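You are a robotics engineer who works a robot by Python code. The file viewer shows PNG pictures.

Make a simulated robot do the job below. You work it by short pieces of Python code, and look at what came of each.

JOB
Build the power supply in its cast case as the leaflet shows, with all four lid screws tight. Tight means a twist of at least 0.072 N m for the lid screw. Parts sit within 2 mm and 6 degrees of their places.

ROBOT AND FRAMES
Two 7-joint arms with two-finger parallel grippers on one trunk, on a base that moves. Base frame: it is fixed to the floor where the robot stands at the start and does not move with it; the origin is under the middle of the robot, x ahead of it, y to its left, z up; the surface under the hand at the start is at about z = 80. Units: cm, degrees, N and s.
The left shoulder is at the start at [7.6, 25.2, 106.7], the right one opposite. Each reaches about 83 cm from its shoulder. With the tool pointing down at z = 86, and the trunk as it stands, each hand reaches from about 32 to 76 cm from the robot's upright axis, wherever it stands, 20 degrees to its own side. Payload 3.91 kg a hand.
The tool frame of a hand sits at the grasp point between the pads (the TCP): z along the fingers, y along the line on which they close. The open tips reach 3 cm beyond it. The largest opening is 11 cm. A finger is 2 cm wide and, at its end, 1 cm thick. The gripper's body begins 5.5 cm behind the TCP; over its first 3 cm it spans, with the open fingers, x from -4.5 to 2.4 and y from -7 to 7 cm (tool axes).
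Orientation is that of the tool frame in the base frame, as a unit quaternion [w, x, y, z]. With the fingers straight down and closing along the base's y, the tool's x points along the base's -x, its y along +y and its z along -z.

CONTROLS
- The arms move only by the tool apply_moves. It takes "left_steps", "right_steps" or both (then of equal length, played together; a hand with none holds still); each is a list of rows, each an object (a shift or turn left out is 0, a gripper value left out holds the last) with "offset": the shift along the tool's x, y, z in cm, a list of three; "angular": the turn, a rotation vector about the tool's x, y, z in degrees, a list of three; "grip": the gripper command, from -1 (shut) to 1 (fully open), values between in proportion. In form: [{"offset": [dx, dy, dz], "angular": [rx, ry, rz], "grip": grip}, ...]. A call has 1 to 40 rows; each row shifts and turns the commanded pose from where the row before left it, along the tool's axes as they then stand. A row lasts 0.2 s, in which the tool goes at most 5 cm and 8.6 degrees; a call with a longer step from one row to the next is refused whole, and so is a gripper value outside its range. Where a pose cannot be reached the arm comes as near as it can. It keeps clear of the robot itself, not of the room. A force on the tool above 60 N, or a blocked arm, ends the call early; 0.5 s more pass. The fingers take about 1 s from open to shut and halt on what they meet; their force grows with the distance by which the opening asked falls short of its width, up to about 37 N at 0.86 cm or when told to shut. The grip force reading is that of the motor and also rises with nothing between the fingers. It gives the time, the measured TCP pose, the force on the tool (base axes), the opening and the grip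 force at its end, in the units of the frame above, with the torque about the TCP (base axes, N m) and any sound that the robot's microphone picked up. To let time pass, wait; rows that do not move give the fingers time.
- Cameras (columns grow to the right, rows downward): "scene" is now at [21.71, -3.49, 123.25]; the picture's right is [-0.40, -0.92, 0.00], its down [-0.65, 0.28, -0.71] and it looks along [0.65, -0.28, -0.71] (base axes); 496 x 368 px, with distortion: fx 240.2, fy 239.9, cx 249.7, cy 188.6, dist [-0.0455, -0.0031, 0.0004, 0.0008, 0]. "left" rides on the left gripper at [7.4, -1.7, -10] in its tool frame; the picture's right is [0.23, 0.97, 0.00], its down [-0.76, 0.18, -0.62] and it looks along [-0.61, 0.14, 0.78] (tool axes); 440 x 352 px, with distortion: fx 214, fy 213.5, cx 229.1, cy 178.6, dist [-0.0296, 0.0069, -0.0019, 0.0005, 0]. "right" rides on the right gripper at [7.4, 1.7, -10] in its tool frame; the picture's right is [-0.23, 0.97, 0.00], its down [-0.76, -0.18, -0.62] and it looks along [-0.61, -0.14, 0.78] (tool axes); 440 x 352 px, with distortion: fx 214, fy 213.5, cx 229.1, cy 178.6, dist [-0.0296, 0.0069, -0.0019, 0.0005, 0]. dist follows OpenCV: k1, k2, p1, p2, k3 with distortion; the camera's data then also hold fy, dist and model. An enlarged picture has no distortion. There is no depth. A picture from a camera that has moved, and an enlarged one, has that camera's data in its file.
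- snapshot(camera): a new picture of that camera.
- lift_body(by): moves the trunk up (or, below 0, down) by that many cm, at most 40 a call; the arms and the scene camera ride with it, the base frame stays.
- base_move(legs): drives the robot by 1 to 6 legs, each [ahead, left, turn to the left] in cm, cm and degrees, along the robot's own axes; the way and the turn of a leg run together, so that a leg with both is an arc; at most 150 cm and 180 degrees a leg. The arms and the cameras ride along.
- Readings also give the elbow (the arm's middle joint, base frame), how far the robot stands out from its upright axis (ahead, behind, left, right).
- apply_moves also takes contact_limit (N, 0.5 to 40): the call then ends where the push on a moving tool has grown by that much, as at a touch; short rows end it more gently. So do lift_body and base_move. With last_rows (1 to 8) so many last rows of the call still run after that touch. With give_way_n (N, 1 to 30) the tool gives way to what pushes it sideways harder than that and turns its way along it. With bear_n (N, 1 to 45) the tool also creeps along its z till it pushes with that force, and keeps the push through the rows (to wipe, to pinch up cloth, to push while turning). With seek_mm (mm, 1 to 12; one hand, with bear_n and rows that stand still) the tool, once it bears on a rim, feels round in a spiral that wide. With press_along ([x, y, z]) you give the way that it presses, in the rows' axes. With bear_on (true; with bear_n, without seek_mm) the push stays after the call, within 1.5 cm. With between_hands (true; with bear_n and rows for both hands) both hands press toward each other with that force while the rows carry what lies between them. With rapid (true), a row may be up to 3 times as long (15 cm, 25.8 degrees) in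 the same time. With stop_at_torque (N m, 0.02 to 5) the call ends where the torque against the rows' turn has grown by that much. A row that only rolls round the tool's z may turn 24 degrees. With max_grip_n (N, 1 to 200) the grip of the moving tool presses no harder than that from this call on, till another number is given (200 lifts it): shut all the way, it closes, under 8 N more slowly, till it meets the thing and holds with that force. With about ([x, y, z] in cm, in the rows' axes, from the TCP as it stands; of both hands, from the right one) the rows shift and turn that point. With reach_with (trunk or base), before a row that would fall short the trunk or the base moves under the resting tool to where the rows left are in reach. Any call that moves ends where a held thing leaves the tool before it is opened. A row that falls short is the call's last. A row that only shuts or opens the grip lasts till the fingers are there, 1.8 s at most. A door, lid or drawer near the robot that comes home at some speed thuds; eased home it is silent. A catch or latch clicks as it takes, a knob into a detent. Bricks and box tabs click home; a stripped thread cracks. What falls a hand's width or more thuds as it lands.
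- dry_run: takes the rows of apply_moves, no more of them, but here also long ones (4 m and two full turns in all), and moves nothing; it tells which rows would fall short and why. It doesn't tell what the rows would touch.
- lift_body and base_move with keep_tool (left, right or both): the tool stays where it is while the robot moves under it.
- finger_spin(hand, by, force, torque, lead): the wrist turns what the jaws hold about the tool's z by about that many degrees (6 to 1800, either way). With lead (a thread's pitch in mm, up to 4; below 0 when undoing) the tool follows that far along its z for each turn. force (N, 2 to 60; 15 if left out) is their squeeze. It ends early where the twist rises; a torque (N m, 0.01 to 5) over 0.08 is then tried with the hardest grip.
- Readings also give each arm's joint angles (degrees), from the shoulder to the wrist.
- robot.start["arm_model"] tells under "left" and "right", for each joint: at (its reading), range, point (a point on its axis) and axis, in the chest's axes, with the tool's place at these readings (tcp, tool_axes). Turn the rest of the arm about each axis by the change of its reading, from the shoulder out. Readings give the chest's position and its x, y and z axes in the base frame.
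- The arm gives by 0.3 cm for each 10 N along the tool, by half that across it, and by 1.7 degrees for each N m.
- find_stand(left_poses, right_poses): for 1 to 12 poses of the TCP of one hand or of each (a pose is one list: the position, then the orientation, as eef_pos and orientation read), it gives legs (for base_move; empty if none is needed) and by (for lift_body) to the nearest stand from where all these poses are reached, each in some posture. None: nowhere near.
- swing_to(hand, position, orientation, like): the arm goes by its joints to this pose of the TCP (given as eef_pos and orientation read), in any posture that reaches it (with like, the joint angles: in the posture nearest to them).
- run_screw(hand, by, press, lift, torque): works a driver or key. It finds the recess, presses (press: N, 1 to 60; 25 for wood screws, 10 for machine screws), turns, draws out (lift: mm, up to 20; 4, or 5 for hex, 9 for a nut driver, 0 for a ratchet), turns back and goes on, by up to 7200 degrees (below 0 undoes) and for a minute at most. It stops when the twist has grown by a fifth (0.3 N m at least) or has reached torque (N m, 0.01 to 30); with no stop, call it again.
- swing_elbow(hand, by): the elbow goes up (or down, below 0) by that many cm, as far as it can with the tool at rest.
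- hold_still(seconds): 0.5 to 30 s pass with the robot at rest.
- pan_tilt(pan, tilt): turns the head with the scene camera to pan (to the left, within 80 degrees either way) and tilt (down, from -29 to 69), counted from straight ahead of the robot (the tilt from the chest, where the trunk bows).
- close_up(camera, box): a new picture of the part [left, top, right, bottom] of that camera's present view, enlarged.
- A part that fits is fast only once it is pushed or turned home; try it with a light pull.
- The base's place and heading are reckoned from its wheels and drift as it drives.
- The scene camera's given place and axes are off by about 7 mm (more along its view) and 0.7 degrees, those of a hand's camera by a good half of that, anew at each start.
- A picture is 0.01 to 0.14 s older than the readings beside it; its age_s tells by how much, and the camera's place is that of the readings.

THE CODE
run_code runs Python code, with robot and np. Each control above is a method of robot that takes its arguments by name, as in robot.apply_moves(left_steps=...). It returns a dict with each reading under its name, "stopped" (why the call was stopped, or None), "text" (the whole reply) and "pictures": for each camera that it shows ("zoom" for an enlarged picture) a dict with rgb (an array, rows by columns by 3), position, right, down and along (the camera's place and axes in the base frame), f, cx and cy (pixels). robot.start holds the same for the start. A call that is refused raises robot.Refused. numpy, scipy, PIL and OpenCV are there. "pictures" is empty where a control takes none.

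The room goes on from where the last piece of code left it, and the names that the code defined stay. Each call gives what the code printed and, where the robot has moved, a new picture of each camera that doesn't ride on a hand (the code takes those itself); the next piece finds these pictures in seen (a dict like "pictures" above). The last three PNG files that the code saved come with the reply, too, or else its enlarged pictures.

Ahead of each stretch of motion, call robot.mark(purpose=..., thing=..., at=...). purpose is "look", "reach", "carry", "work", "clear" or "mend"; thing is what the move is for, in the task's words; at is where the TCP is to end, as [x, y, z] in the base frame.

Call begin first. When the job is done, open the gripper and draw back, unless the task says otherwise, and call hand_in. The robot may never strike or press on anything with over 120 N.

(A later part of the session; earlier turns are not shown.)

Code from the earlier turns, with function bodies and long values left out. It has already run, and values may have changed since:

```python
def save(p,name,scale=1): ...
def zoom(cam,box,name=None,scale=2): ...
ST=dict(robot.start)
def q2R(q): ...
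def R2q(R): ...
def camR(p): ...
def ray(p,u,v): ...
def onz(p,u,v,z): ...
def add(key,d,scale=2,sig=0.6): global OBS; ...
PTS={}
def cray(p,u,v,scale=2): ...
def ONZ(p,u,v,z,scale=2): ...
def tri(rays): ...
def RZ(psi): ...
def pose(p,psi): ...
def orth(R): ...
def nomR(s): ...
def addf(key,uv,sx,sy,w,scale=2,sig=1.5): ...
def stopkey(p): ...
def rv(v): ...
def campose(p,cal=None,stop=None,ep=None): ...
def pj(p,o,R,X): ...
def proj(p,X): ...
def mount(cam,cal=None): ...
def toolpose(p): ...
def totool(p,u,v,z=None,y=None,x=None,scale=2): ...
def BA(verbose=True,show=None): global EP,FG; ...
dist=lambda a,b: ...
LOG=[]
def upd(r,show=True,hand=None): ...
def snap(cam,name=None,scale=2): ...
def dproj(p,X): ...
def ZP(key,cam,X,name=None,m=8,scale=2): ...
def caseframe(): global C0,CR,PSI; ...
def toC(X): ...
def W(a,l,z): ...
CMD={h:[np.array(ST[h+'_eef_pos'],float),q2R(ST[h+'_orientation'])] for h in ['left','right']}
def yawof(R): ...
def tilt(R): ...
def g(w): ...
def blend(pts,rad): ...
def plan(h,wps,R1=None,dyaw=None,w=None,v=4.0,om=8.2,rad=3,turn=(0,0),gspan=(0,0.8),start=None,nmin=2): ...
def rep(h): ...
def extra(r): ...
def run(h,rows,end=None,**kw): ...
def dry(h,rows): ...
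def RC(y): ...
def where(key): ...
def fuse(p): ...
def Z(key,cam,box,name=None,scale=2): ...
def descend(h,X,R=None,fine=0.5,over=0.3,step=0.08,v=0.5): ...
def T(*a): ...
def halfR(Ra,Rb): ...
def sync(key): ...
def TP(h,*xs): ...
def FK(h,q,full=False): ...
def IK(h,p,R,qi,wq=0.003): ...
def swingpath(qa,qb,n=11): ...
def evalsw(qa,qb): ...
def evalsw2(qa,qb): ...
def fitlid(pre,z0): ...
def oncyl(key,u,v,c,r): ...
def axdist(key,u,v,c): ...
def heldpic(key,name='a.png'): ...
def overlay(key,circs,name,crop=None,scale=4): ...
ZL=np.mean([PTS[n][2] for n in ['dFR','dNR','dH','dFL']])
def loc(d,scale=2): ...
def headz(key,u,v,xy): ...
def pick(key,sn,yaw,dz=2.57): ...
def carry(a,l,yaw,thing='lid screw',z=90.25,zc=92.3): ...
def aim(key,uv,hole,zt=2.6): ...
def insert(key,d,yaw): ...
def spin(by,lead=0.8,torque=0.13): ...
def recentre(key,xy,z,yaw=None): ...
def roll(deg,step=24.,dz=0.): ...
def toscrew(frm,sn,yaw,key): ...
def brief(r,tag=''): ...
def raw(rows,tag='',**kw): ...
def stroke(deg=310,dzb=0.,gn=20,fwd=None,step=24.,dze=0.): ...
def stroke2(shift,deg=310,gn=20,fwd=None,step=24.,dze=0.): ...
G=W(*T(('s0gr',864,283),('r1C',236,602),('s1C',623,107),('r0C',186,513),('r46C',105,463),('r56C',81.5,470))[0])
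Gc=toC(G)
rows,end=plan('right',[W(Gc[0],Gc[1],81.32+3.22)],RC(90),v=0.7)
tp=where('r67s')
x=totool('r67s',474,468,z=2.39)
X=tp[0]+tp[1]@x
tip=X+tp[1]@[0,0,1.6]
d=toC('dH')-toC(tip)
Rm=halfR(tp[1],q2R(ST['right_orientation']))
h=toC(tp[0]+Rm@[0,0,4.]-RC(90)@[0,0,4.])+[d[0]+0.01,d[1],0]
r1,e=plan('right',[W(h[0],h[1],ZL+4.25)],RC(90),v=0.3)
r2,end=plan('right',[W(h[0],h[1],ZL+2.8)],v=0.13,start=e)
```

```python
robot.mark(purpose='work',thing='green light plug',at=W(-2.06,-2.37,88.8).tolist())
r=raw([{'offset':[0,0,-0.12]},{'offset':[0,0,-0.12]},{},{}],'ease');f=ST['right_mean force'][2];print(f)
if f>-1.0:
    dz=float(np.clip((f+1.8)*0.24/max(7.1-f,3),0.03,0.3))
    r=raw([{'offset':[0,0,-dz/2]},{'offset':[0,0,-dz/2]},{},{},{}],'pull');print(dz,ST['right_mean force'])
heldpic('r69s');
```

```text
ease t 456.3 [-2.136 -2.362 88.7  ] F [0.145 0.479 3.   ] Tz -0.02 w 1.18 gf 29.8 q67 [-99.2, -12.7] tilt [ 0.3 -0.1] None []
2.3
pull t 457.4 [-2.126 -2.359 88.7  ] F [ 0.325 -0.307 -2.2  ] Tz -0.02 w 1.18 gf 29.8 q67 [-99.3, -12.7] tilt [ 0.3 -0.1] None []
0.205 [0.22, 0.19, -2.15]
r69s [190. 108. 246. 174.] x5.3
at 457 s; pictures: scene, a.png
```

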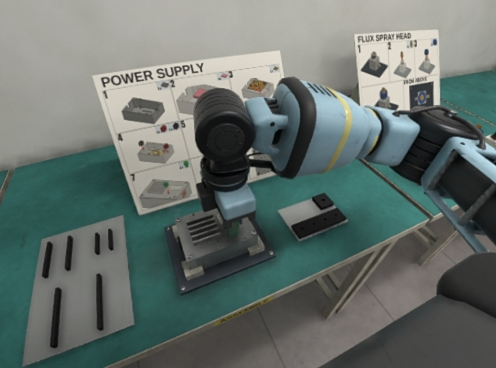

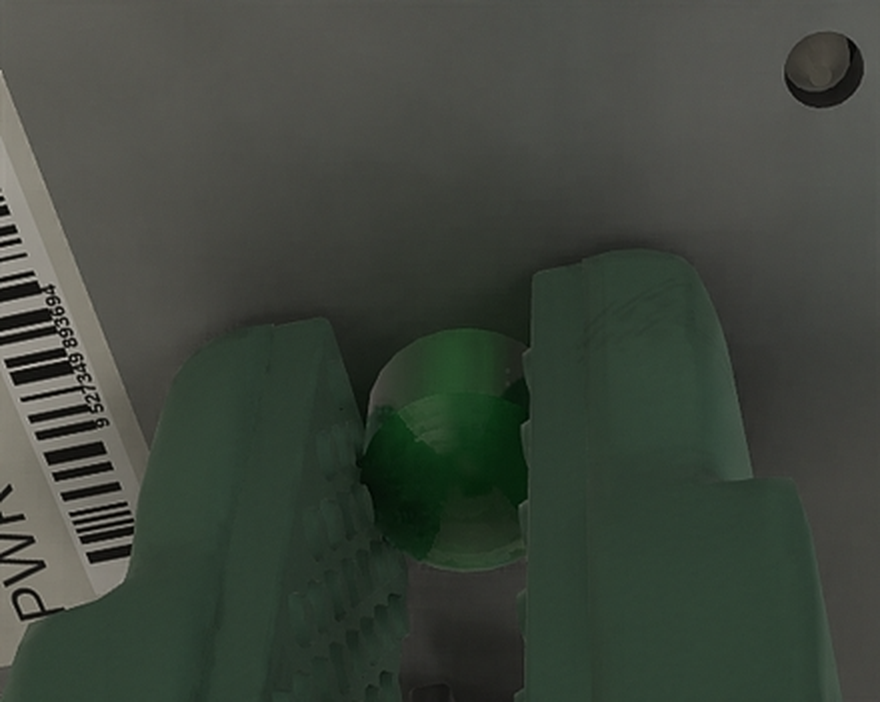

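```python
robot.mark(purpose='clear',thing='green light plug',at=W(-6,-24,102).tolist())
run('right',[{'grip':g(2.6)}],None)
h=toC(CMD['right'][0])
rows,end=plan('right',[W(h[0],h[1],93),W(-6,-24,102)],RC(30),rad=2.3,turn=(3,0))
assert 'every row' in dry('right',rows)
run('right',rows,end)
ZP('sEnd','scene',['cFL','cFR','cNL','cNR','fNL','fNR','fFL','fFR'],'a.png',m=8)
ZP('sEnd2','scene',['dFL','dFR','dNL','dNR'],'b.png',m=8);
print([l for x in LOG for l in x['text'].split('\n') if 'heard' in l])
```

```text
t 458.0 right meas [-2.029 -2.334 88.81 ] yaw 89.83 tilt [ 0.347 -0.104] | cmd [-2.029 -2.334 88.81 ] yaw 89.83
  F [ 0.256 -0.119  0.2  ] T [ 0.044 -0.005  0.   ] w 2.57 gf 0.1 q [114.0, 31.3, -78.2, 109.8, 85.8, -99.3, -12.8] chest [5.55, -2.03, 107.58]
  >> None ['left_mean force: [0.07, -0.12, -0.31]', 'right_mean force: [0.04, -0.07, -1.28]', "right joints allow a turn about the tool's z of: [180.0, -160.0]"]
12 rows: every row is in reach
t 460.7 right meas [ -6.141 -23.866 102.04 ] yaw 29.90 tilt [0.104 0.048] | cmd [ -6. -24. 102.] yaw 30.00
  F [-0.444  0.051 -0.2  ] T [ 0.007 -0.019 -0.01 ] w 2.57 gf 0.1 q [129.2, 65.0, -71.7, 116.2, 104.3, -110.6, 24.3] chest [5.56, -2.04, 107.53]
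  >> None ["right joints allow a turn about the tool's z of: [150.0, -190.0]"]
sEnd [160. 195. 279. 296.] x3.6
sEnd2 [171. 194. 261. 265.] x5.2
['heard: snap']
at 461 s; pictures: scene, a.png, b.png
```

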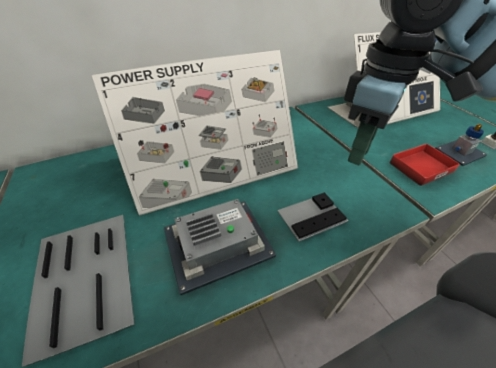

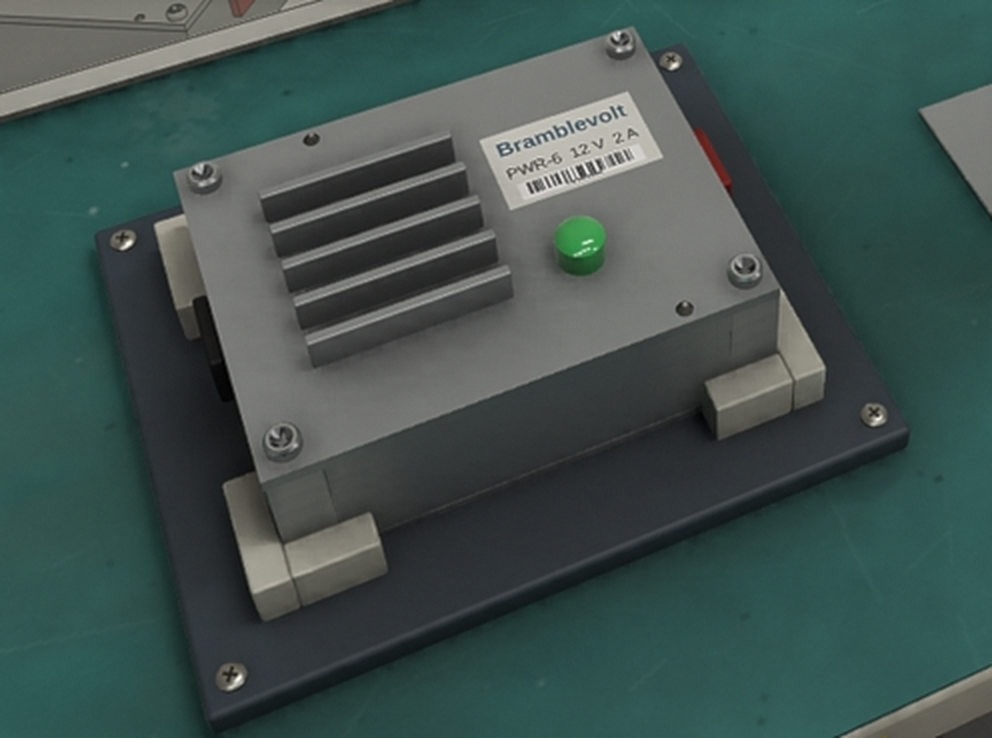

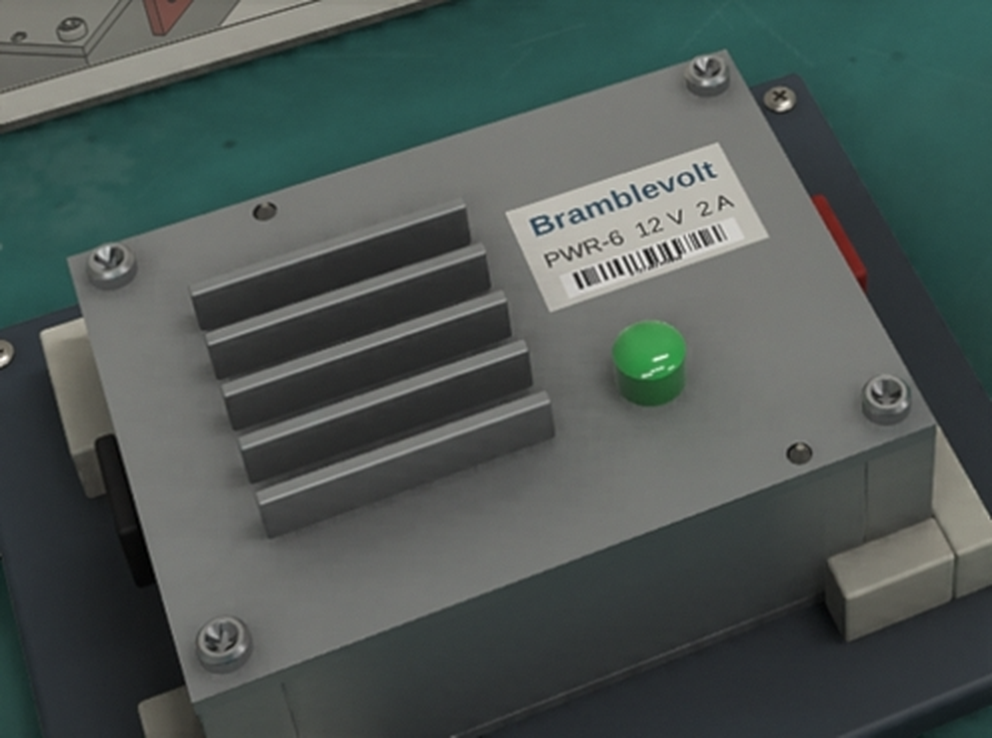

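```python
loc({'sEnd2':dict(dpF=(265,211),dpN=(799.5,453),labFL=(505,211),labFR=(718,143),labNR=(768,236),labNL=(550,312),kNL=(193,700),kNR=(935,424),kFL=(67,259),kFR=(726,50))})
for n,uv in dict(FL=(110,259),FR=(708,68),NL=(222,637),NR=(886,391)).items():
    xy={'FL':(4.28,6.01),'FR':(4.295,-5.99),'NL':(-4.325,6.01),'NR':(-4.315,-5.99)}[n];print(n,headz('sEnd2',*uv,xy)-[0,0,ZL])
print('plug',headz('sEnd2',649,350,toC('dH'))-[0,0,ZL],toC('dH'))
```

```text
loc ['sEnd2'] [-0.07   0.083  0.041 -0.096  0.001  0.071] max res px 0.69
FL [4.28  6.017 0.351]
FR [ 4.289 -6.006  0.383]
NL [-4.325  6.009  0.355]
NR [-4.318 -5.995  0.416]
plug [-2.049 -2.361  0.801] [-2.047 -2.356 85.538]
at 461 s; pictures: none, as the robot has not moved
```

Request:
hand_in()

```text
Handed in.
```

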